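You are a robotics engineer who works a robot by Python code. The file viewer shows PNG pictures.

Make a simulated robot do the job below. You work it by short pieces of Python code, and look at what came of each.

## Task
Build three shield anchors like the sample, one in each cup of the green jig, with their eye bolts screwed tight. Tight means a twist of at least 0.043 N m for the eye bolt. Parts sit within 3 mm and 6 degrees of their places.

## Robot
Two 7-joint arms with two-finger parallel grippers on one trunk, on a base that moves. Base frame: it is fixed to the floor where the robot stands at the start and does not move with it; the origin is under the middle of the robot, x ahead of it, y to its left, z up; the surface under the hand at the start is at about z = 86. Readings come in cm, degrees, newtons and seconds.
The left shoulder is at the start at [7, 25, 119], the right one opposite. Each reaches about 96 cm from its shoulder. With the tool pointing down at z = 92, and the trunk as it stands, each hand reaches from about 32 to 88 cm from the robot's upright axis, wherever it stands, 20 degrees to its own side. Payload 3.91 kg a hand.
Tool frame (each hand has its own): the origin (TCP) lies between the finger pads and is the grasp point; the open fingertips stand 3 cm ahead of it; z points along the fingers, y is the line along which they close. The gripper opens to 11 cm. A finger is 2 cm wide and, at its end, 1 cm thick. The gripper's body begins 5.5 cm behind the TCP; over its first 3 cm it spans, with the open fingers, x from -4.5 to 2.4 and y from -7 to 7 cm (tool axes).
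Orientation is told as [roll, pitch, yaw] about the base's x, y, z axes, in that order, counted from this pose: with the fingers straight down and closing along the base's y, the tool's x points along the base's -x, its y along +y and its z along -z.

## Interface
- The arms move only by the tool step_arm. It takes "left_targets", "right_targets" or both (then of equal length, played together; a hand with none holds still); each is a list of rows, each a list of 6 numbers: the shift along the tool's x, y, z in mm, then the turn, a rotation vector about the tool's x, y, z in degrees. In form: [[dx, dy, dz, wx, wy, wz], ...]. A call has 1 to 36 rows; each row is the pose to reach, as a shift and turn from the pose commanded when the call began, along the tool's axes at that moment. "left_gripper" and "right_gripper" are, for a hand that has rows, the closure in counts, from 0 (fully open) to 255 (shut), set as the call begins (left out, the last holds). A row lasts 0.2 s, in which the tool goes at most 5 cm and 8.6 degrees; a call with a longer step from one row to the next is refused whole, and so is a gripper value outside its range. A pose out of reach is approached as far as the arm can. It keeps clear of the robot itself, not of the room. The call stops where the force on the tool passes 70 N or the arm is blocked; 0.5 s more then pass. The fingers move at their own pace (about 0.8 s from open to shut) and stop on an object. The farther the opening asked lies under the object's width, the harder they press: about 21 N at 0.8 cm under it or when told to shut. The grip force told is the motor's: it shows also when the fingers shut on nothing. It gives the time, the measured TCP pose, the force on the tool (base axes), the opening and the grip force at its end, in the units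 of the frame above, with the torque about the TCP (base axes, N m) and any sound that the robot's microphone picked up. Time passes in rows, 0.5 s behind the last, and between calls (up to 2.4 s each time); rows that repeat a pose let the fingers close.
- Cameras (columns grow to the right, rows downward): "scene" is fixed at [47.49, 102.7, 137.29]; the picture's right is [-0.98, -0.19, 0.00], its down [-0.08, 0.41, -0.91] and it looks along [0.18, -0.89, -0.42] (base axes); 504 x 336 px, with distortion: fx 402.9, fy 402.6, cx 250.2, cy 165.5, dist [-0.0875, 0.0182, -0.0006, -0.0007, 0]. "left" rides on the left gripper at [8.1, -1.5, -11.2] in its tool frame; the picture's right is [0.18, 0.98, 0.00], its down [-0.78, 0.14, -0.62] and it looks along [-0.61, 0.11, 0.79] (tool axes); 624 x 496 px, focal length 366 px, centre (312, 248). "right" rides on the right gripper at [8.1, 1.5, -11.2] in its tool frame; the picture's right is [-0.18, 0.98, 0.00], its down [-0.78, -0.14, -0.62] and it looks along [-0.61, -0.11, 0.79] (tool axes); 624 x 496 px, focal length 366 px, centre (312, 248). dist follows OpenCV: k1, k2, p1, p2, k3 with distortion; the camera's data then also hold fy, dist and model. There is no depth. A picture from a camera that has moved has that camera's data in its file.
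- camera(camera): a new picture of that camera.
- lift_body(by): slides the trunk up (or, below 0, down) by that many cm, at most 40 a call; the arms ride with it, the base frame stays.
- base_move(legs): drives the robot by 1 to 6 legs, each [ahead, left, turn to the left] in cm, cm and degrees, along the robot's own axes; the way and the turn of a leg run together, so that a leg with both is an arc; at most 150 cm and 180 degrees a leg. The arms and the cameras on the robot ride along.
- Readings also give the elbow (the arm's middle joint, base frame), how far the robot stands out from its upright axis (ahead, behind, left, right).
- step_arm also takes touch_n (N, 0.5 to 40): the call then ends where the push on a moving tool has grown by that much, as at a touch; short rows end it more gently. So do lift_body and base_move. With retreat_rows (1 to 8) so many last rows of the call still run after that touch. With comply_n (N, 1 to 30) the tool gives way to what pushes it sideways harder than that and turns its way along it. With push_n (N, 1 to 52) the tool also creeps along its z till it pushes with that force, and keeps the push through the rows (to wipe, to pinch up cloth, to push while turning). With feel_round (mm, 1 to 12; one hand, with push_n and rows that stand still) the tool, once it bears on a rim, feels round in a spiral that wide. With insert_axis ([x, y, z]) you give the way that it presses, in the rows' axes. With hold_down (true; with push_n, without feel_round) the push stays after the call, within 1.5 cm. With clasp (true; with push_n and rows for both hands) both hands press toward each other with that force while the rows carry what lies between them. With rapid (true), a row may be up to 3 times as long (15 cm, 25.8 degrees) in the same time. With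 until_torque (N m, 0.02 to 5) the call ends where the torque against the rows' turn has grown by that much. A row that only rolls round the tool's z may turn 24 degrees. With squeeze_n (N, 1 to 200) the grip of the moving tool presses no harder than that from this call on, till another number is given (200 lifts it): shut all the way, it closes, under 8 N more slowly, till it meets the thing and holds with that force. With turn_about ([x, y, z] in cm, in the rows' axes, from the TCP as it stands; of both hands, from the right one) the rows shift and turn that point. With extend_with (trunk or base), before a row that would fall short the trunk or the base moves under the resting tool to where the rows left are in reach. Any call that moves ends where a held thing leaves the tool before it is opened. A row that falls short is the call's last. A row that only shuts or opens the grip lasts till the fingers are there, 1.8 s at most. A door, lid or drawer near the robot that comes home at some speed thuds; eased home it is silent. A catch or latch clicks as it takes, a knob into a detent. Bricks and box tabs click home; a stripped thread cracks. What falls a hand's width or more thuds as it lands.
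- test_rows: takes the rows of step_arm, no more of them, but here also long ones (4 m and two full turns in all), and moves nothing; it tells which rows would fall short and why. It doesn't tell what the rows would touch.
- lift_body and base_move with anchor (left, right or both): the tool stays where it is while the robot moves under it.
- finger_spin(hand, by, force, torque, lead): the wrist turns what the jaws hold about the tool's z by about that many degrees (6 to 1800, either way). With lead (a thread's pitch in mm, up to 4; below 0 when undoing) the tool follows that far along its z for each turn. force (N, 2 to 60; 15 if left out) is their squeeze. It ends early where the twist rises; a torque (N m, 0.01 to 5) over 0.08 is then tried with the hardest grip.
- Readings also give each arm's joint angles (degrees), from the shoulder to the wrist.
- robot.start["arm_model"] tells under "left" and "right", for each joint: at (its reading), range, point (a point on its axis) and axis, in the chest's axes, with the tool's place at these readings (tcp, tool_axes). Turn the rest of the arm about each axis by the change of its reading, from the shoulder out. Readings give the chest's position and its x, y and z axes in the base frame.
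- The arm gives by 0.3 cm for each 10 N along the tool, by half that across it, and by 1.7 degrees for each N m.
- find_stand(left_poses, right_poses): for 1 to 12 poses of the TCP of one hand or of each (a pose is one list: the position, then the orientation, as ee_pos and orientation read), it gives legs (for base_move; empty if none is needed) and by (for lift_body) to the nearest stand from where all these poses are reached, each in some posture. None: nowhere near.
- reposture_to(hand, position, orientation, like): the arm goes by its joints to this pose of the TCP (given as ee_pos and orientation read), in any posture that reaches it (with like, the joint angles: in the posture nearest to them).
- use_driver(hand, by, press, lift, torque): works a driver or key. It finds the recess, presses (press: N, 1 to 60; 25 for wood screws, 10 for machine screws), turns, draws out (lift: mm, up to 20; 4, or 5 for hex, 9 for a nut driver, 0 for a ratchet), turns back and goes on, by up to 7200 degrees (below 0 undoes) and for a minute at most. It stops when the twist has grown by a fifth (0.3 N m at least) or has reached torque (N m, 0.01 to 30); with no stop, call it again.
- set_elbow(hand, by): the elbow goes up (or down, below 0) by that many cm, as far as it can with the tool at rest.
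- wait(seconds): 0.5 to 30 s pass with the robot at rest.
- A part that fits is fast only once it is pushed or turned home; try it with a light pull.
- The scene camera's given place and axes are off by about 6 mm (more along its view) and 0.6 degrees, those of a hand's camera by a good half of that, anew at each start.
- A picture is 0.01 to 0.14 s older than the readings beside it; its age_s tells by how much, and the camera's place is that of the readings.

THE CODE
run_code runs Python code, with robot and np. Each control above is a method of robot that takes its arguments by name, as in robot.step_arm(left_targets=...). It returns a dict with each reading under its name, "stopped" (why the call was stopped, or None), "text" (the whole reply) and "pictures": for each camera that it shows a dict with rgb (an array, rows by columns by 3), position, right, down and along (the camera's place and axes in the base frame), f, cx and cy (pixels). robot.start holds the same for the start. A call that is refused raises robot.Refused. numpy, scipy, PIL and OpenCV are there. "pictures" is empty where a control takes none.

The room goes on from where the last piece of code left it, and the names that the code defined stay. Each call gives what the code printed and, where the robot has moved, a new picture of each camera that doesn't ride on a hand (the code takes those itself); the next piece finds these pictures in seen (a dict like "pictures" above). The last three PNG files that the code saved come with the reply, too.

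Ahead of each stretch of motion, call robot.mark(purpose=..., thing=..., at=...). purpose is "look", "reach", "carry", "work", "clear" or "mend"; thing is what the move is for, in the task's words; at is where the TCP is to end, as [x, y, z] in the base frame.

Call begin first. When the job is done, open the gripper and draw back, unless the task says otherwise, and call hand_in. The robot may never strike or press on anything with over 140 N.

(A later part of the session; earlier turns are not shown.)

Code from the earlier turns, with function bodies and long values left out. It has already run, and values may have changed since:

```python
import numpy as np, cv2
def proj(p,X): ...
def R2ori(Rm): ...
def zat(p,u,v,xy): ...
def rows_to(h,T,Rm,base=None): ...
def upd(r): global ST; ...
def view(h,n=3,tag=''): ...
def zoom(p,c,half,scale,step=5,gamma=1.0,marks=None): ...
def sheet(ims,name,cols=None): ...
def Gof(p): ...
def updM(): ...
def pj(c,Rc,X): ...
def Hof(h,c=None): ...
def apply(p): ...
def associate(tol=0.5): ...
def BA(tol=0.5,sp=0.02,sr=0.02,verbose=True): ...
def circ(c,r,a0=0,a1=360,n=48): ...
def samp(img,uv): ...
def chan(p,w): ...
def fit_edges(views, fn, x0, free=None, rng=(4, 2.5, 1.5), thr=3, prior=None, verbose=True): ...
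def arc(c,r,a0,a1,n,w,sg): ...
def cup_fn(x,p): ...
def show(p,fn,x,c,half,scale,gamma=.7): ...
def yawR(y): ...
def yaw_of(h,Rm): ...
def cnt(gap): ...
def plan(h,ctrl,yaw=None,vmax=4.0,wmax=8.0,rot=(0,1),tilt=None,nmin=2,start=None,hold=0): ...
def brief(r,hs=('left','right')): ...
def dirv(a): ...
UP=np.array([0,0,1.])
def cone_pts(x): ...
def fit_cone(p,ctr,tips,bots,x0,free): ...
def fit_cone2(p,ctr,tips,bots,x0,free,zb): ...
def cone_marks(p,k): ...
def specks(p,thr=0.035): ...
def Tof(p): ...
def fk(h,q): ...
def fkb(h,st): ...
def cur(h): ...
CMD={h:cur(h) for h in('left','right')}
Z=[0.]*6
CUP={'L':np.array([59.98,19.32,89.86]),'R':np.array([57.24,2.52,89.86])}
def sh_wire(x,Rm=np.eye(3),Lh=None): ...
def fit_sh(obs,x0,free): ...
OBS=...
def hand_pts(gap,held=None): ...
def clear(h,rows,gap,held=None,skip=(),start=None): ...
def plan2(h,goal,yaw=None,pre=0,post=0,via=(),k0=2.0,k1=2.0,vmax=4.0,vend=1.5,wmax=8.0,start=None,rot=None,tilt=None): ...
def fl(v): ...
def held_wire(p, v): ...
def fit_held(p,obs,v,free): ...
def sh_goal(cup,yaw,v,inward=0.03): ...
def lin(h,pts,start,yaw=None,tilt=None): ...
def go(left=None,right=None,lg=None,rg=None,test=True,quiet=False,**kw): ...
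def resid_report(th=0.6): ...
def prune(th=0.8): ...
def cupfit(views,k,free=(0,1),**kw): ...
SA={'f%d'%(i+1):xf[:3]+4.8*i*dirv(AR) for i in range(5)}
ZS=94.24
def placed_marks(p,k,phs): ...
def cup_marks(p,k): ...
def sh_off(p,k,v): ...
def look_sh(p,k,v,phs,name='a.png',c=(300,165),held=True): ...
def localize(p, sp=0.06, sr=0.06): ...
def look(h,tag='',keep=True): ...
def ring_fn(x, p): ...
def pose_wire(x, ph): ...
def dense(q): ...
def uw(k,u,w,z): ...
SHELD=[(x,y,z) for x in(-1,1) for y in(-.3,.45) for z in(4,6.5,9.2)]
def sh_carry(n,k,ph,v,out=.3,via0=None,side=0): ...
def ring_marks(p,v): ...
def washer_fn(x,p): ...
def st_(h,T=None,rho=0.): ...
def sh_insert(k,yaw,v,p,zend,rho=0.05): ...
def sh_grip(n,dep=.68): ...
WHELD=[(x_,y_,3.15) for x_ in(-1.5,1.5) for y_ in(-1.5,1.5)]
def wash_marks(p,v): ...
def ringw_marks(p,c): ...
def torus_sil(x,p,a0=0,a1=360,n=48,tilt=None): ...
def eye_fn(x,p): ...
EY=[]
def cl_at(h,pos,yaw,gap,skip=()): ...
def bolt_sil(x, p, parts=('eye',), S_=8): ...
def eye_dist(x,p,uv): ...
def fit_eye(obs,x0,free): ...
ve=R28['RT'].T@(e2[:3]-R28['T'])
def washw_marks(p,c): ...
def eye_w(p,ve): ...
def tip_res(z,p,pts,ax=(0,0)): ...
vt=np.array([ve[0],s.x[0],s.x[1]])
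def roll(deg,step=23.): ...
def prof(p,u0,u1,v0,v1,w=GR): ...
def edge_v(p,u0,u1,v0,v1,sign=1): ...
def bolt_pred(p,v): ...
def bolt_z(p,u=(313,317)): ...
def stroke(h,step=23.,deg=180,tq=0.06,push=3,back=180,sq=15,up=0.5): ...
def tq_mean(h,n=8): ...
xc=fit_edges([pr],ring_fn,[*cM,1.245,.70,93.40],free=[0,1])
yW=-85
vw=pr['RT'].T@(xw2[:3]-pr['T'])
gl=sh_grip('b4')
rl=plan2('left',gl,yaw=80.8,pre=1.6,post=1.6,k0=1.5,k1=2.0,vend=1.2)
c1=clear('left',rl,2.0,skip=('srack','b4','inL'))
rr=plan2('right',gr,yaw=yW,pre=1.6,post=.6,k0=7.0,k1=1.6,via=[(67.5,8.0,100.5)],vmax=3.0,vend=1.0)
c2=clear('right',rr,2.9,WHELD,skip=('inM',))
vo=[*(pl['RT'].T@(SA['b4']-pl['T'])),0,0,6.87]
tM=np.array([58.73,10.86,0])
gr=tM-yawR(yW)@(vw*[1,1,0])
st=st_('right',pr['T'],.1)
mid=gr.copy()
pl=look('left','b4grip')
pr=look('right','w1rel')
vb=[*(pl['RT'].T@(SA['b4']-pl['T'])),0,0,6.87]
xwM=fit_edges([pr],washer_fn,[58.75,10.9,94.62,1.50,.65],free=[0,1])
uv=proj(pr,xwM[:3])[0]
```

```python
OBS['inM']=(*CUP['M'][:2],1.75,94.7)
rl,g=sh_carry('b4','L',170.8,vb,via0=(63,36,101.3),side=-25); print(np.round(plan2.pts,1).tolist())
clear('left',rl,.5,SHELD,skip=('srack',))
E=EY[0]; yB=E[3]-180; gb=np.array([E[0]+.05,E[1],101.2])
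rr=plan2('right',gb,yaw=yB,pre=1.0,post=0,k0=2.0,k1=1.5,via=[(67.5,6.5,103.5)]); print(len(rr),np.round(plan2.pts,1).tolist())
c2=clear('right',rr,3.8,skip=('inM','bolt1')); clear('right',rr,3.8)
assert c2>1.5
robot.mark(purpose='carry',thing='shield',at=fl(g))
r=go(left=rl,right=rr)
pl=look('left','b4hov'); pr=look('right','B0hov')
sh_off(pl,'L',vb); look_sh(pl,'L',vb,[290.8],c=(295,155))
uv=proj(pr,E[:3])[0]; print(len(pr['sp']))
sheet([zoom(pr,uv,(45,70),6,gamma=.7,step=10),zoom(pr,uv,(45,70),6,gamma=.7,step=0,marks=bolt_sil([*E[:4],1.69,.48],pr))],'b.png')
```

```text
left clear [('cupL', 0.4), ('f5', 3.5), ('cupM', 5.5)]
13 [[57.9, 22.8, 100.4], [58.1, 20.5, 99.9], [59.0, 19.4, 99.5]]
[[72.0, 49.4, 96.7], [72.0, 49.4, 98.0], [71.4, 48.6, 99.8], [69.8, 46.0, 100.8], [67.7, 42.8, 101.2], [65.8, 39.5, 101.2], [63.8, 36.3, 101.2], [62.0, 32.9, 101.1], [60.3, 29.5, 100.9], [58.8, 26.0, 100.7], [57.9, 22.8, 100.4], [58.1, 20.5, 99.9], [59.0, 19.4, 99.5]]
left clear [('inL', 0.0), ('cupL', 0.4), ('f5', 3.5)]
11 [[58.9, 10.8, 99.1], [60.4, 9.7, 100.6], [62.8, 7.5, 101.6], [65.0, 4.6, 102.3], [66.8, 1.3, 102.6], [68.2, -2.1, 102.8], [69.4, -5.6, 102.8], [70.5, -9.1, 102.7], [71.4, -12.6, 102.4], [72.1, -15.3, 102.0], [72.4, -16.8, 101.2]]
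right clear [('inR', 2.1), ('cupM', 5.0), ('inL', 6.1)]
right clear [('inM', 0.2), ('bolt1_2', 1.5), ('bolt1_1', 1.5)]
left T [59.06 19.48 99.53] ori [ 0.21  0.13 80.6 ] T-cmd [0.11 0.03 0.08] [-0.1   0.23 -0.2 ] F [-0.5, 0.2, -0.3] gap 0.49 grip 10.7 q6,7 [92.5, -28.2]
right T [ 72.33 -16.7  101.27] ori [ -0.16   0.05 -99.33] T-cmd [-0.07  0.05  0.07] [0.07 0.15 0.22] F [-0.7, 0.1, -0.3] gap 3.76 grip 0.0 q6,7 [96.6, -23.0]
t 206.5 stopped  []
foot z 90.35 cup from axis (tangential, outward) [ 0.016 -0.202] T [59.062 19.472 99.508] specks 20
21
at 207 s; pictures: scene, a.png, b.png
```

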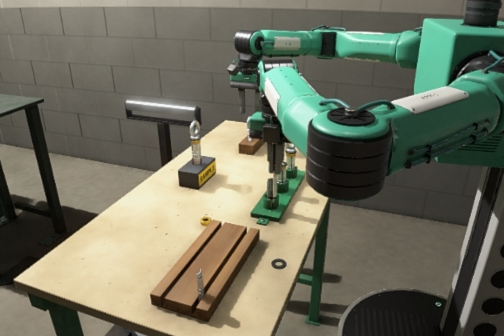

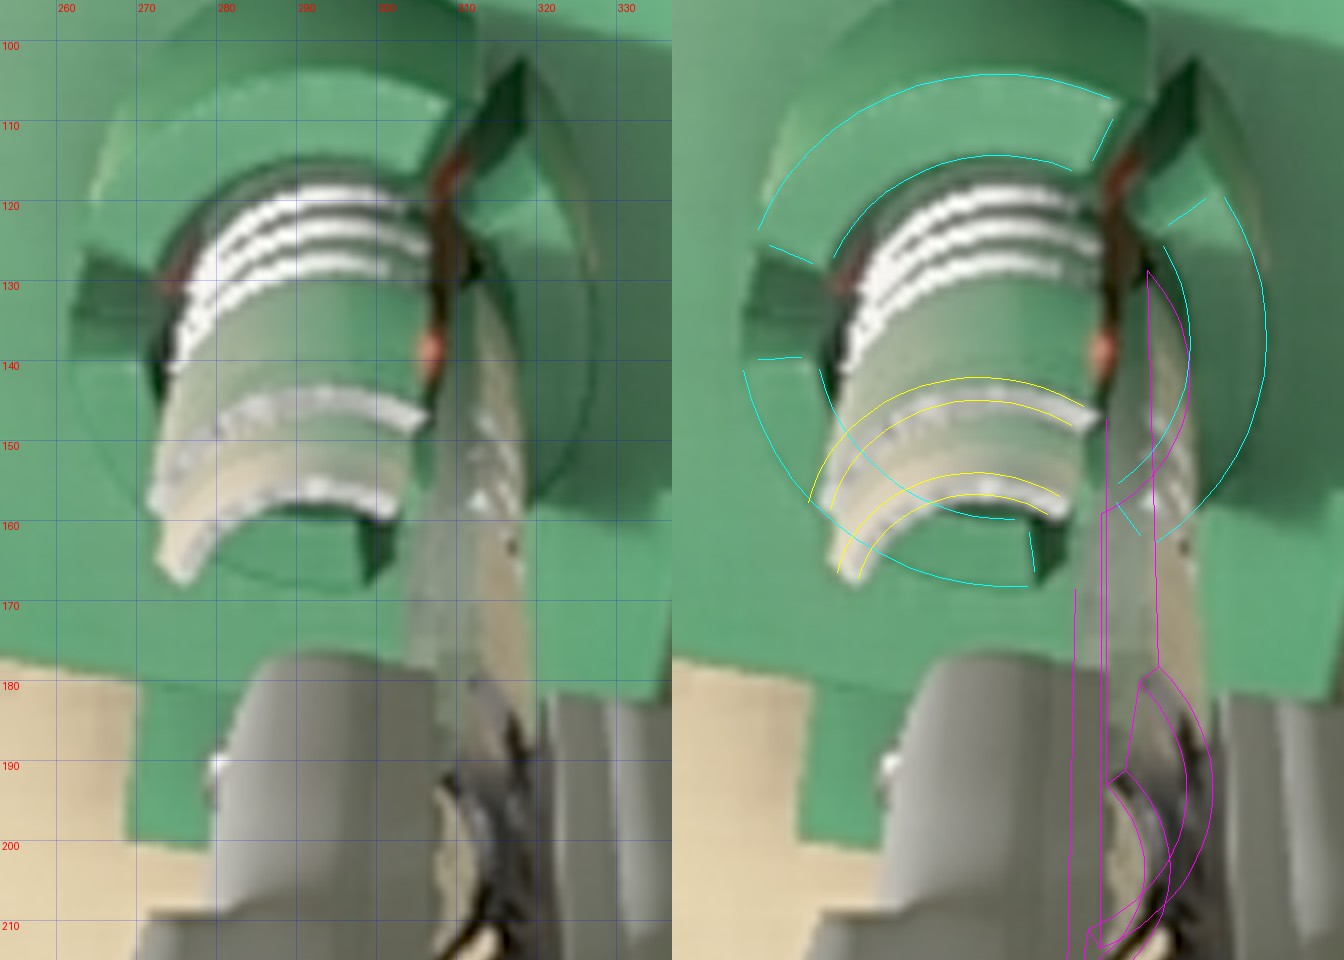

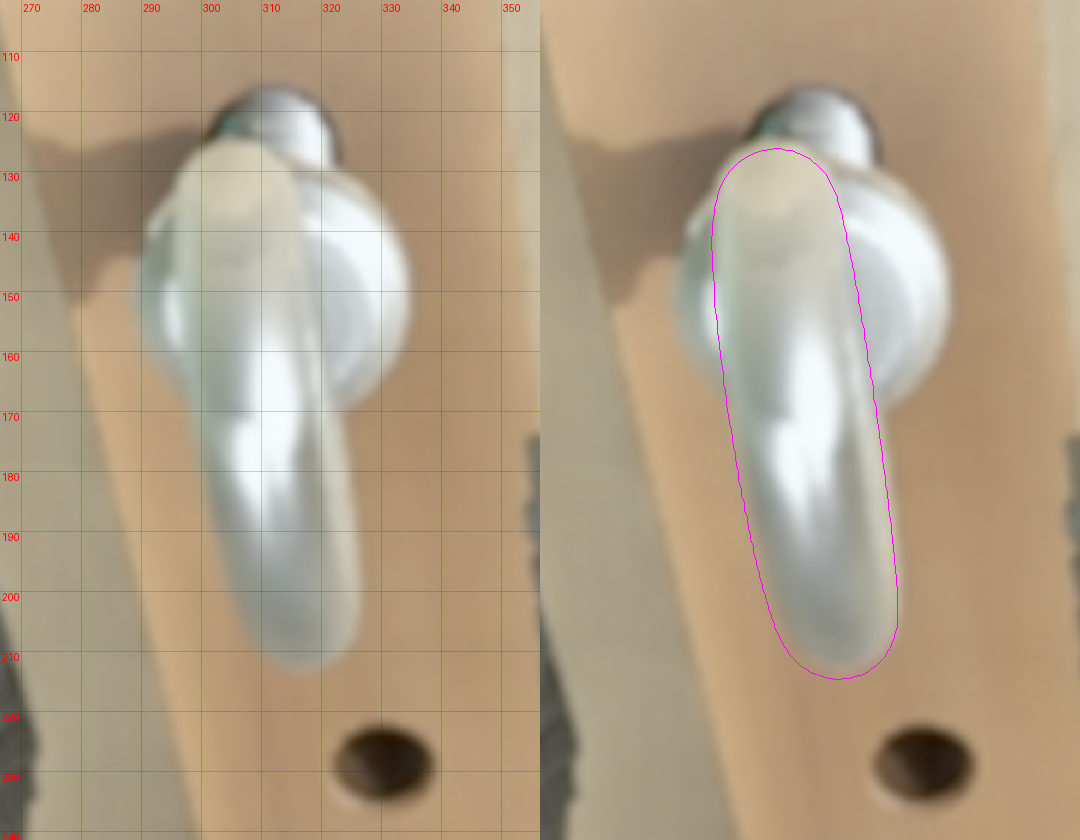

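```python
ob=[(pr,np.array(q)) for q in [(305,124.3),(317,213.3),(296,140),(299,170),(304,195),(326.7,200),(323,170),(316.5,140)]]
e0=fit_eye(ob,[E[0],E[1],95.25,E[3],1.69,.48],[0,1,3])
r,g=sh_insert('L',80.8,vb,pl,ZS+3.22)
pl=look('left','b4in'); sh_off(pl,'L',vb); look_sh(pl,'L',vb,[290.8],c=(297,170))
```

```text
eye [ 72.391 -16.7    95.25   80.767   1.69    0.48 ] [ 0.4  0.1 -0.6 -0.6 -0.6  0.1 -0.2 -1.6]
left T [59.31 19.45 97.47] ori [ 0.15  0.06 80.58] T-cmd [0.08 0.05 0.01] [-0.04  0.16 -0.22] F [-0.2, -0.2, -0.3] gap 0.49 grip 10.6 q6,7 [91.0, -28.5]
t 208.2 stopped  []
foot z 88.26 cup from axis (tangential, outward) [-0.034  0.063] T [59.309 19.373 97.415] specks 19
at 208 s; pictures: scene, a.png
```

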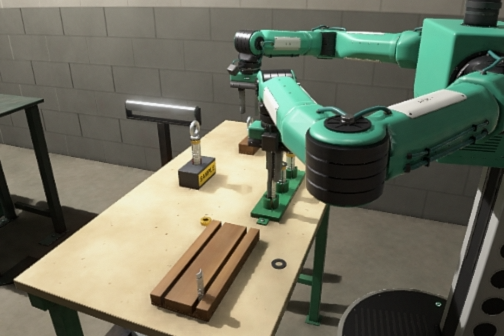

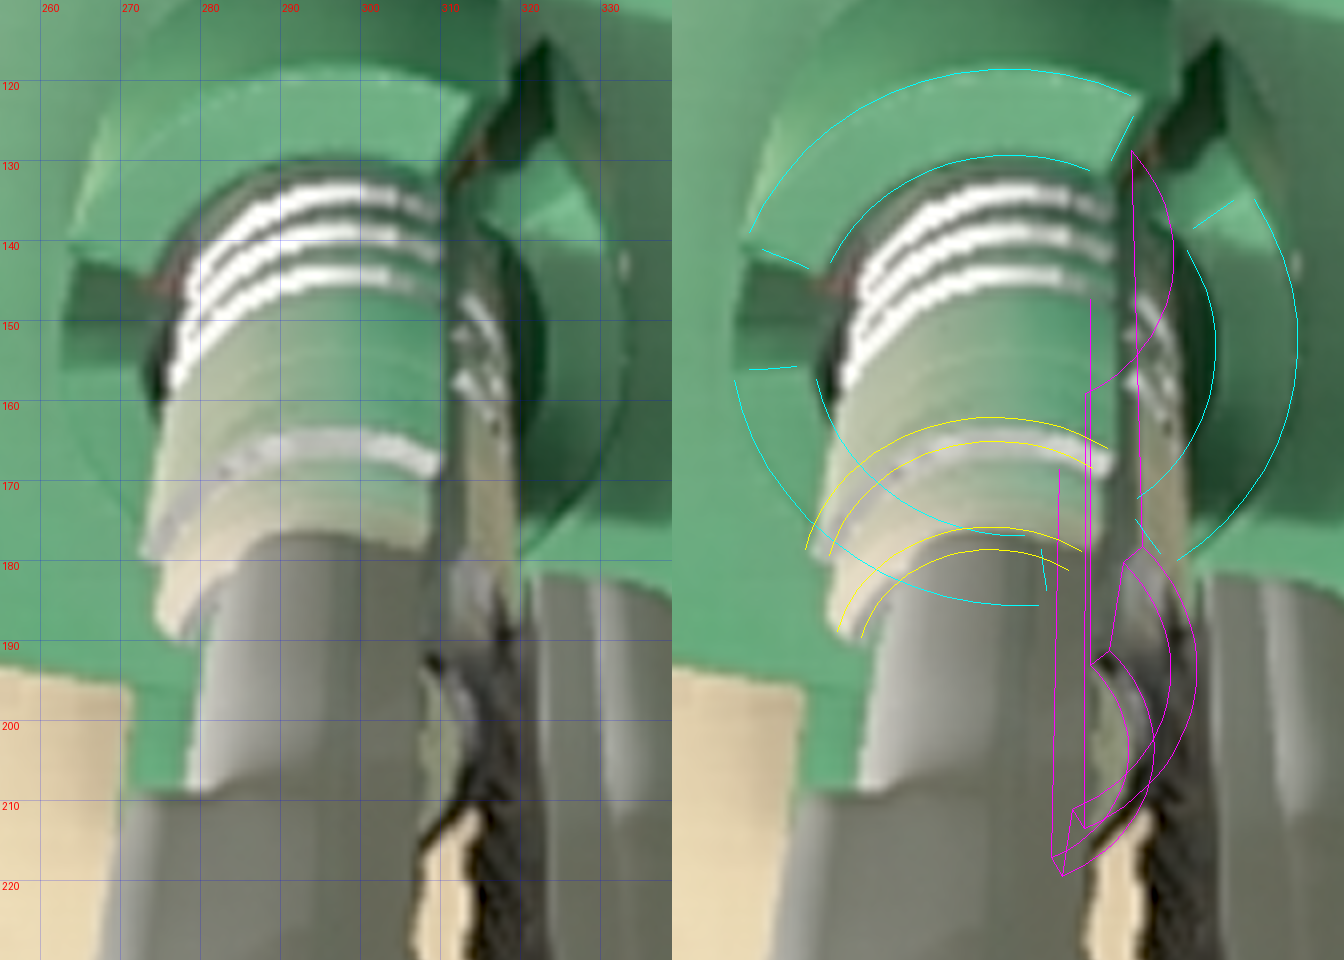

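```python
yB=e0[3]-180; gb=np.array([e0[0],e0[1],96.8]); st=st_('right',pr['T'],.1)
pts=[gb+UP*h for h in(3.4,1.9,.7,0)]
robot.mark(purpose='reach',thing='eye bolt',at=fl(gb))
r=go(left=[Z],right=lin('right',pts,st,yB),lg=.95,rg=2.8)
pl=look('left','b4rel'); pr=look('right','B0down')
look_sh(pl,'L',vb,[290.8,170.8],c=(297,170),held=False)
print('eye in tool',pr['RT'].T@(e0[:3]-pr['T']),len(pr['sp']))
uv=proj(pr,e0[:3])[0]
sheet([zoom(pr,uv,(60,80),5,gamma=.7,step=10),zoom(pr,uv,(60,80),5,gamma=.7,step=0,marks=bolt_sil(e0,pr))],'b.png')
```

```text
left T [59.37 19.49 97.48] ori [ 0.33  0.16 80.57] T-cmd [0.12 0.07 0.02] [-0.1   0.33 -0.2 ] F [-0.5, -0.4, -0.5] gap 0.89 grip 0.2 q6,7 [91.0, -28.6]
right T [ 72.49 -16.72  96.88] ori [ -0.25  -0.06 -99.32] T-cmd [ 0.1  -0.01  0.07] [-0.02  0.25 -0.09] F [-0.4, 0.5, -0.4] gap 2.8 grip 0.0 q6,7 [93.3, -23.3]
t 209.5 stopped  []
eye in tool [ 0.011 -0.04   1.605] 21
at 209 s; pictures: scene, a.png, b.png
```

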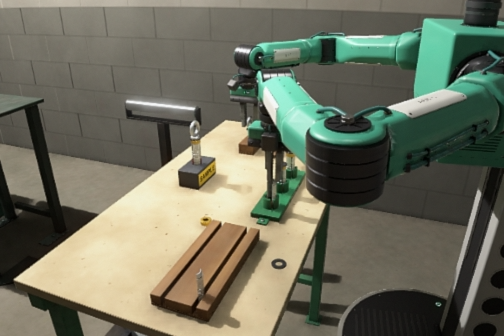

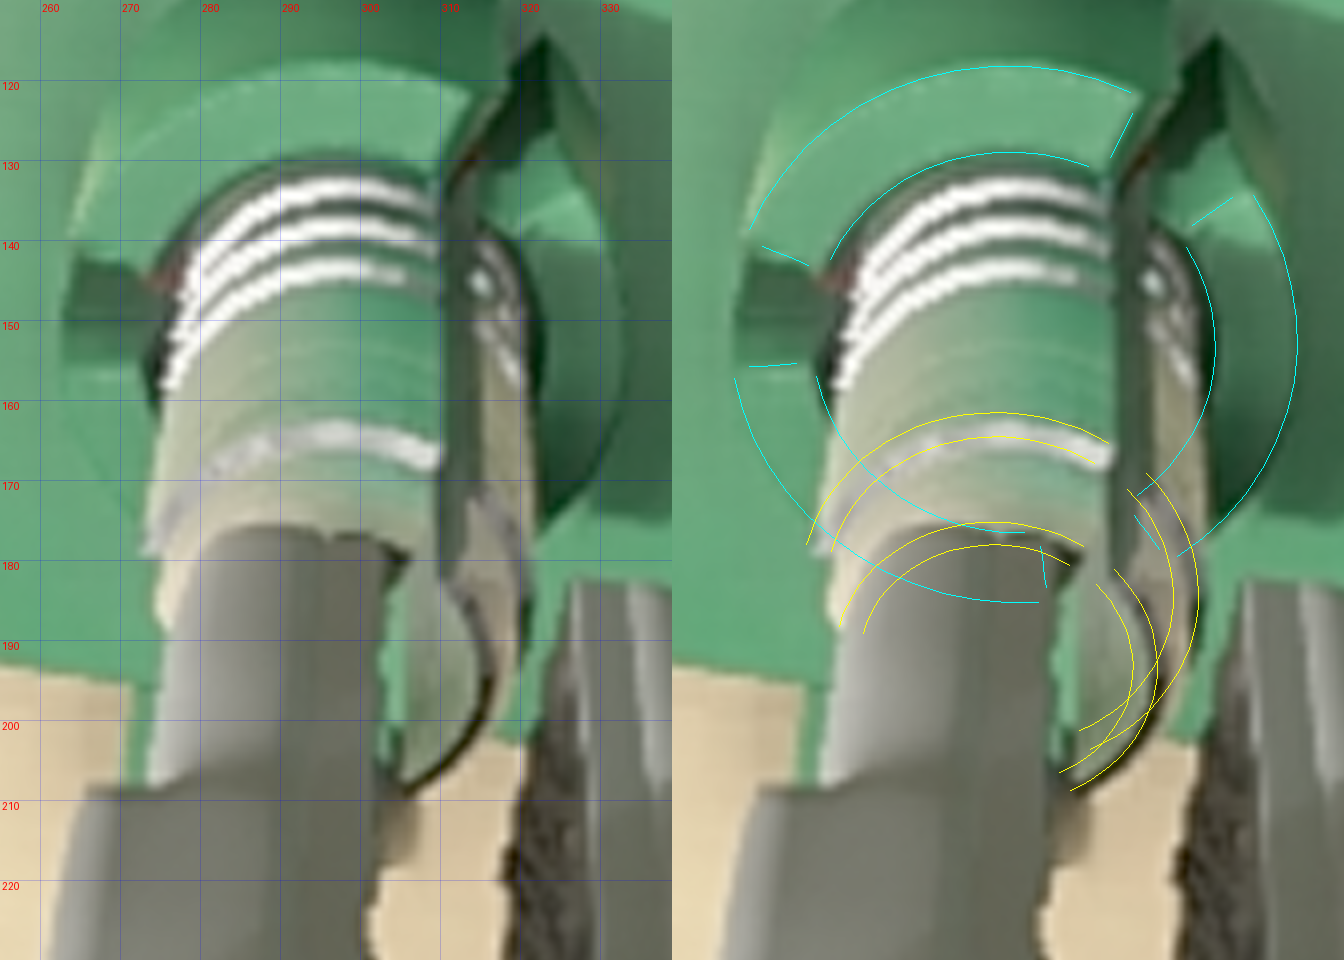

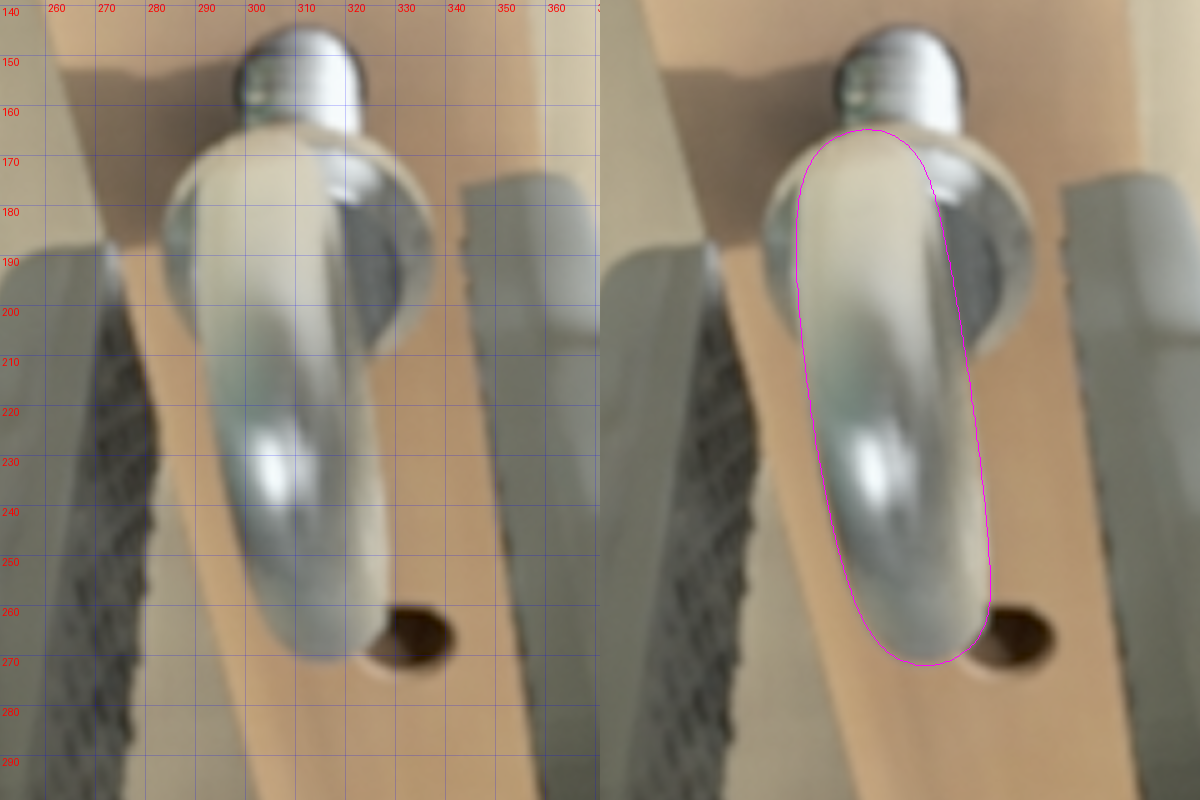

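```python
gl=sh_grip('f5')
rl=plan2('left',gl,yaw=80.8,pre=.8,post=1.6,k0=1.0,k1=2.0,vend=1.2); print(len(rl),np.round(plan2.pts,1).tolist())
c1=clear('left',rl,2.0,skip=('srack','f5','inL'))
assert c1>1
robot.mark(purpose='reach',thing='shield',at=fl(gl))
r=go(left=rl,lg=2.0)
pl=look('left','f5open')
print('shield in tool',pl['RT'].T@(SA['f5']-pl['T']),len(pl['sp']))
vo=[*(pl['RT'].T@(SA['f5']-pl['T'])),0,0,6.87]
sheet([zoom(pl,(305,175),(42,60),7,gamma=.7,step=10),zoom(pl,(305,175),(42,60),7,gamma=.7,step=0,marks=[proj(pl,w) for w in held_wire(pl,vo)])],'a.png')
```

```text
12 [[59.4, 20.0, 98.5], [59.9, 22.3, 98.7], [60.6, 25.7, 98.9], [61.5, 29.5, 99.0], [62.3, 33.3, 99.0], [63.1, 37.1, 98.9], [63.9, 40.9, 98.9], [64.7, 44.8, 98.7], [65.6, 48.5, 98.4], [66.2, 51.4, 98.0], [66.5, 52.8, 97.0], [66.5, 52.8, 95.8]]
left clear [('cupL', 4.8), ('inM', 6.0), ('cupM', 7.4)]
left T [66.47 52.5  95.77] ori [-0.11  0.1  80.59] T-cmd [-0.   -0.28 -0.03] [-0.12 -0.1  -0.21] F [0.4, 0.0, -0.2] gap 1.99 grip 0.0 q6,7 [87.1, -80.3]
t 213.0 stopped  []
shield in tool [-0.151 -0.758  2.302] 6
at 213 s; pictures: scene, a.png
```

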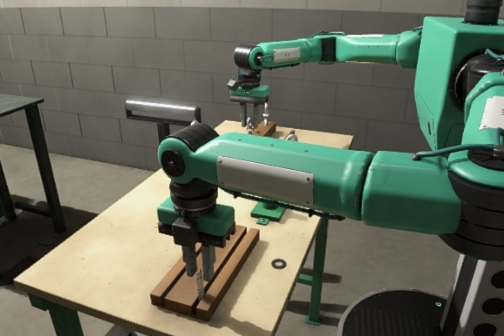

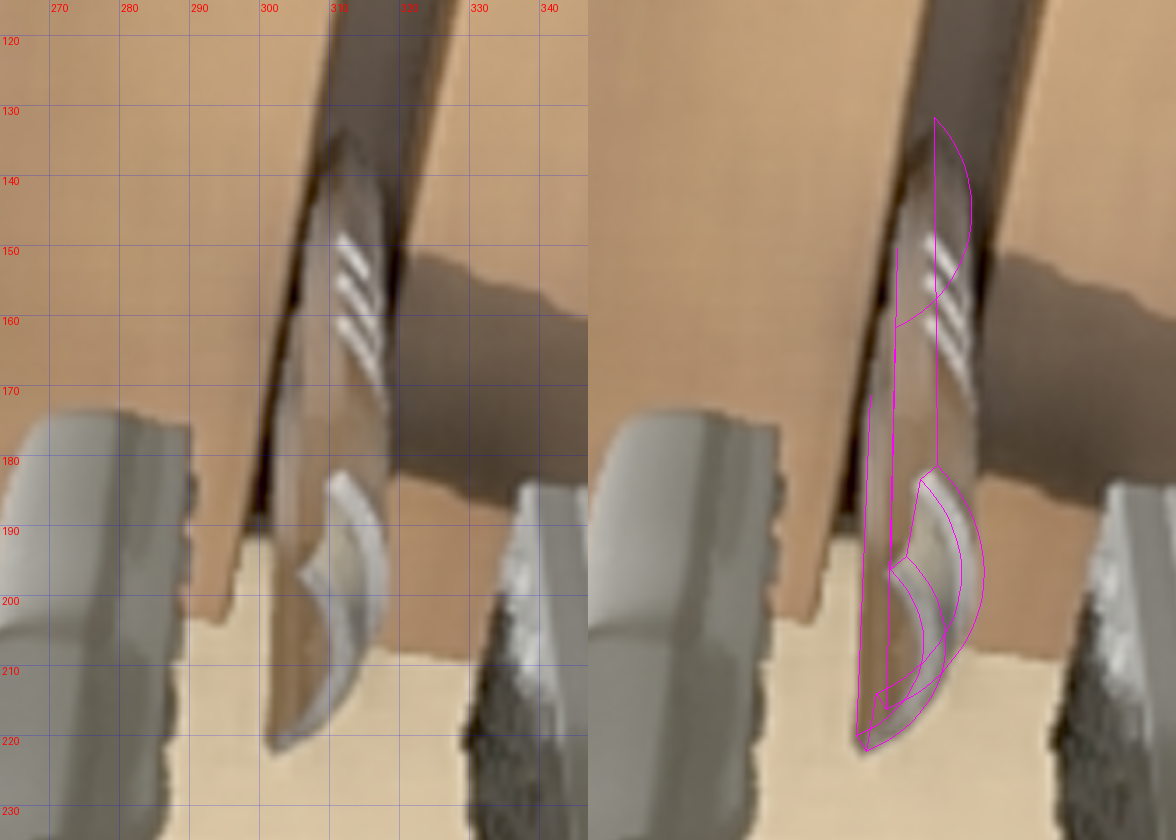

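```python
robot.mark(purpose='reach',thing='shield',at=fl(sh_grip('f5')))
r=go(left=[[-1.1,-0.2,0,0,0,0]],lg=0,squeeze_n=10)
pl=look('left','f5grip')
vb=[*(pl['RT'].T@(SA['f5']-pl['T'])),0,0,6.87]; print(np.round(vb,2),len(pl['sp'])); vb[1]=-.75; vb[3]=.5
sheet([zoom(pl,(300,165),(42,60),7,gamma=.7,step=10),zoom(pl,(300,165),(42,60),7,gamma=.7,step=0,marks=[proj(pl,w) for w in held_wire(pl,vb)])],'b.png')
rl,g=sh_carry('f5','L',50.8,vb,via0=(66,38,101.3)); print(np.round(plan2.pts,1).tolist())
print(robot.test_rows(left_targets=rl)['text'])
```

```text
left T [66.6  52.69 95.82] ori [ 0.03  0.36 80.55] T-cmd [ 0.09 -0.12  0.03] [-0.33  0.1  -0.23] F [0.7, 0.3, 0.3] gap 0.49 grip 10.1 q6,7 [87.4, -80.9]
t 214.7 stopped  []
[ 0.02 -0.72  2.37  0.    0.    6.87] 5
left clear [('cupL', 0.4), ('inM', 6.4), ('cupM', 6.7)]
19 [[62.4, 23.4, 100.4], [61.5, 21.2, 99.9], [60.7, 20.1, 99.5]]
[[66.5, 52.8, 96.8], [66.5, 52.8, 98.1], [66.5, 51.6, 100.0], [66.4, 49.3, 100.8], [66.2, 47.1, 101.1], [66.1, 45.1, 101.2], [65.9, 43.1, 101.2], [65.7, 41.2, 101.2], [65.5, 39.4, 101.2], [65.3, 37.5, 101.2], [65.1, 35.7, 101.1], [64.8, 33.8, 101.1], [64.5, 31.9, 101.0], [64.1, 30.0, 100.9], [63.7, 28.0, 100.8], [63.2, 25.8, 100.6], [62.4, 23.4, 100.4], [61.5, 21.2, 99.9], [60.7, 20.1, 99.5]]
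every row is in reach
at 215 s; pictures: scene, b.png
```

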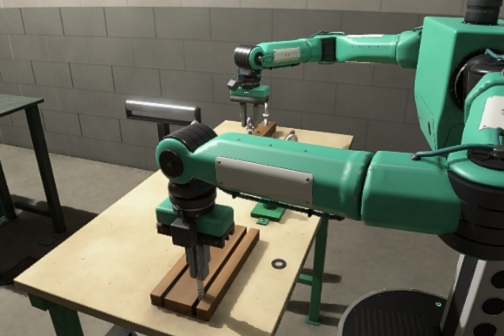

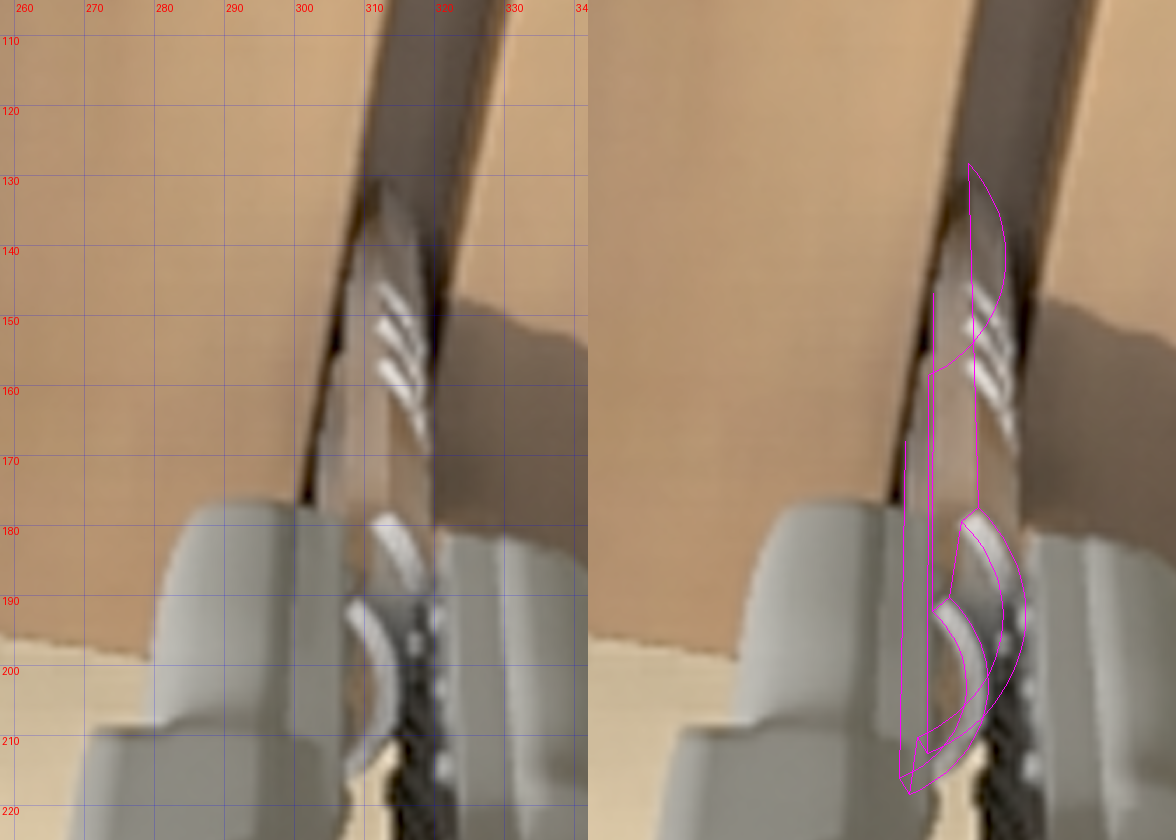

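```python
vb[0]=0.0; vb[2]=2.33
rl,g=sh_carry('f5','L',50.8,vb,via0=(66,38,101.3))
robot.mark(purpose='carry',thing='shield',at=fl(g))
r=go(left=rl)
pl=look('left','f5hov')
sh_off(pl,'L',vb); look_sh(pl,'L',vb,[290.8,170.8],c=(295,155))
```

```text
left clear [('cupL', 0.4), ('inM', 6.4), ('cupM', 6.7)]
19 [[62.4, 23.4, 100.3], [61.4, 21.2, 99.9], [60.7, 20.1, 99.5]]
left T [60.6  20.17 99.42] ori [ -0.02   0.05 -39.3 ] T-cmd [-0.08  0.09 -0.08] [ 0.02  0.05 -0.1 ] F [-0.5, 0.1, 0.8] gap 0.49 grip 9.3 q6,7 [92.5, -150.8]
t 219.7 stopped  []
foot z 90.22 cup from axis (tangential, outward) [-0.19  -0.382] T [60.621 20.283 99.419] specks 18
at 220 s; pictures: scene, a.png
```

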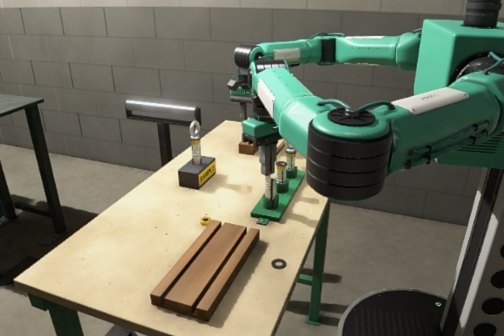

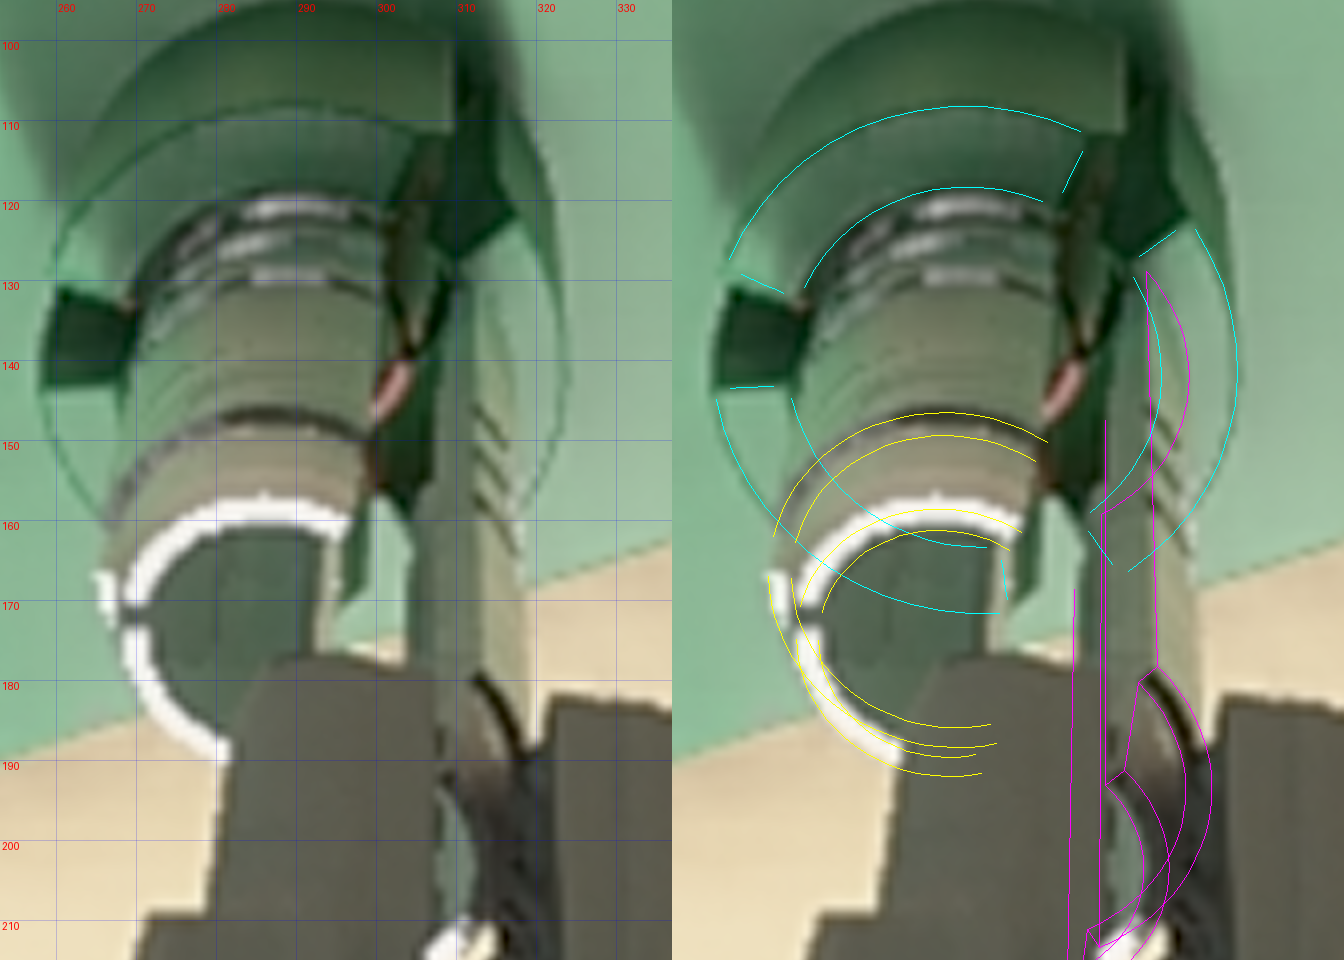

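```python
r,g=sh_insert('L',-39.2,vb,pl,ZS+3.22,rho=.35)
pl=look('left','f5in'); sh_off(pl,'L',vb); look_sh(pl,'L',vb,[290.8,170.8],c=(297,170))
pr=look('right','B0down2'); print('eye in tool',pr['RT'].T@(e0[:3]-pr['T']),len(pr['sp']))
```

```text
left T [60.44 19.9  97.47] ori [ -0.02   0.11 -39.31] T-cmd [-0.08  0.1  -0.01] [ 0.05  0.1  -0.11] F [0.0, 1.0, 0.0] gap 0.49 grip 9.8 q6,7 [91.0, -150.3]
t 221.4 stopped  []
foot z 88.27 cup from axis (tangential, outward) [-0.13  -0.013] T [60.442 19.953 97.467] specks 16
eye in tool [-0.037 -0.031  1.614] 21
at 221 s; pictures: scene, a.png
```

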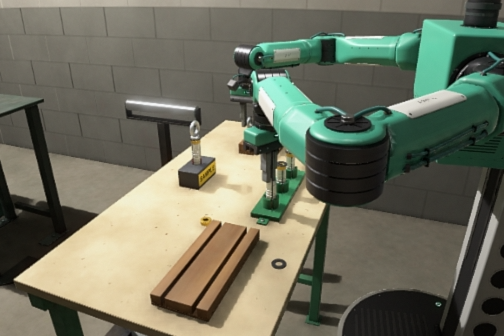

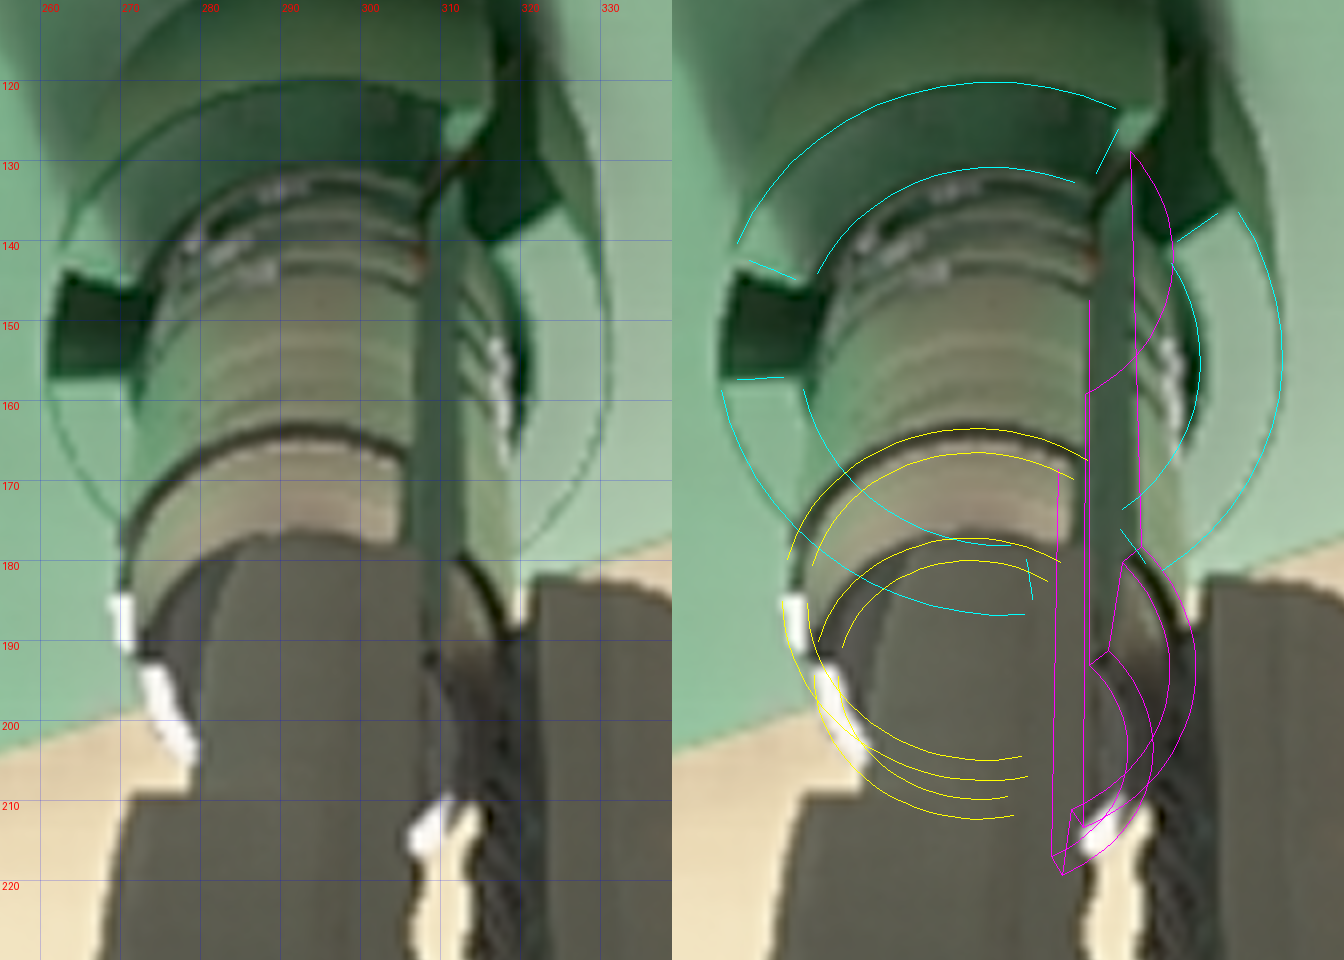

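```python
robot.mark(purpose='reach',thing='eye bolt',at=fl(CMD['right'][0]))
r=go(left=[Z],right=[Z],lg=.95,rg=0,squeeze_n=15)
pl=look('left','f5rel'); pr=look('right','B0grip')
look_sh(pl,'L',vb,[290.8,170.8,50.8],c=(297,170),held=False)
ve0=pr['RT'].T@(e0[:3]-pr['T']); print('eye in tool',ve0,len(pr['sp']))
uv=proj(pr,e0[:3])[0]
sheet([zoom(pr,uv,(60,80),5,gamma=.7,step=10),zoom(pr,uv,(60,80),5,gamma=.7,step=0,marks=bolt_sil(eye_w(pr,ve0),pr))],'b.png')
```

```text
left T [60.45 19.92 97.46] ori [ -0.09   0.11 -39.3 ] T-cmd [-0.05  0.09 -0.02] [-0.01  0.14 -0.09] F [-1.0, 1.0, 0.2] gap 0.94 grip 0.0 q6,7 [91.0, -150.4]
right T [ 72.43 -16.67  96.88] ori [ -0.13  -0.02 -99.36] T-cmd [0.01 0.03 0.06] [ 0.01  0.1  -0.11] F [-0.9, 0.5, 0.8] gap 0.94 grip 13.9 q6,7 [93.4, -23.3]
t 222.3 stopped  []
eye in tool [-0.061 -0.029  1.609] 23
at 222 s; pictures: scene, a.png, b.png
```

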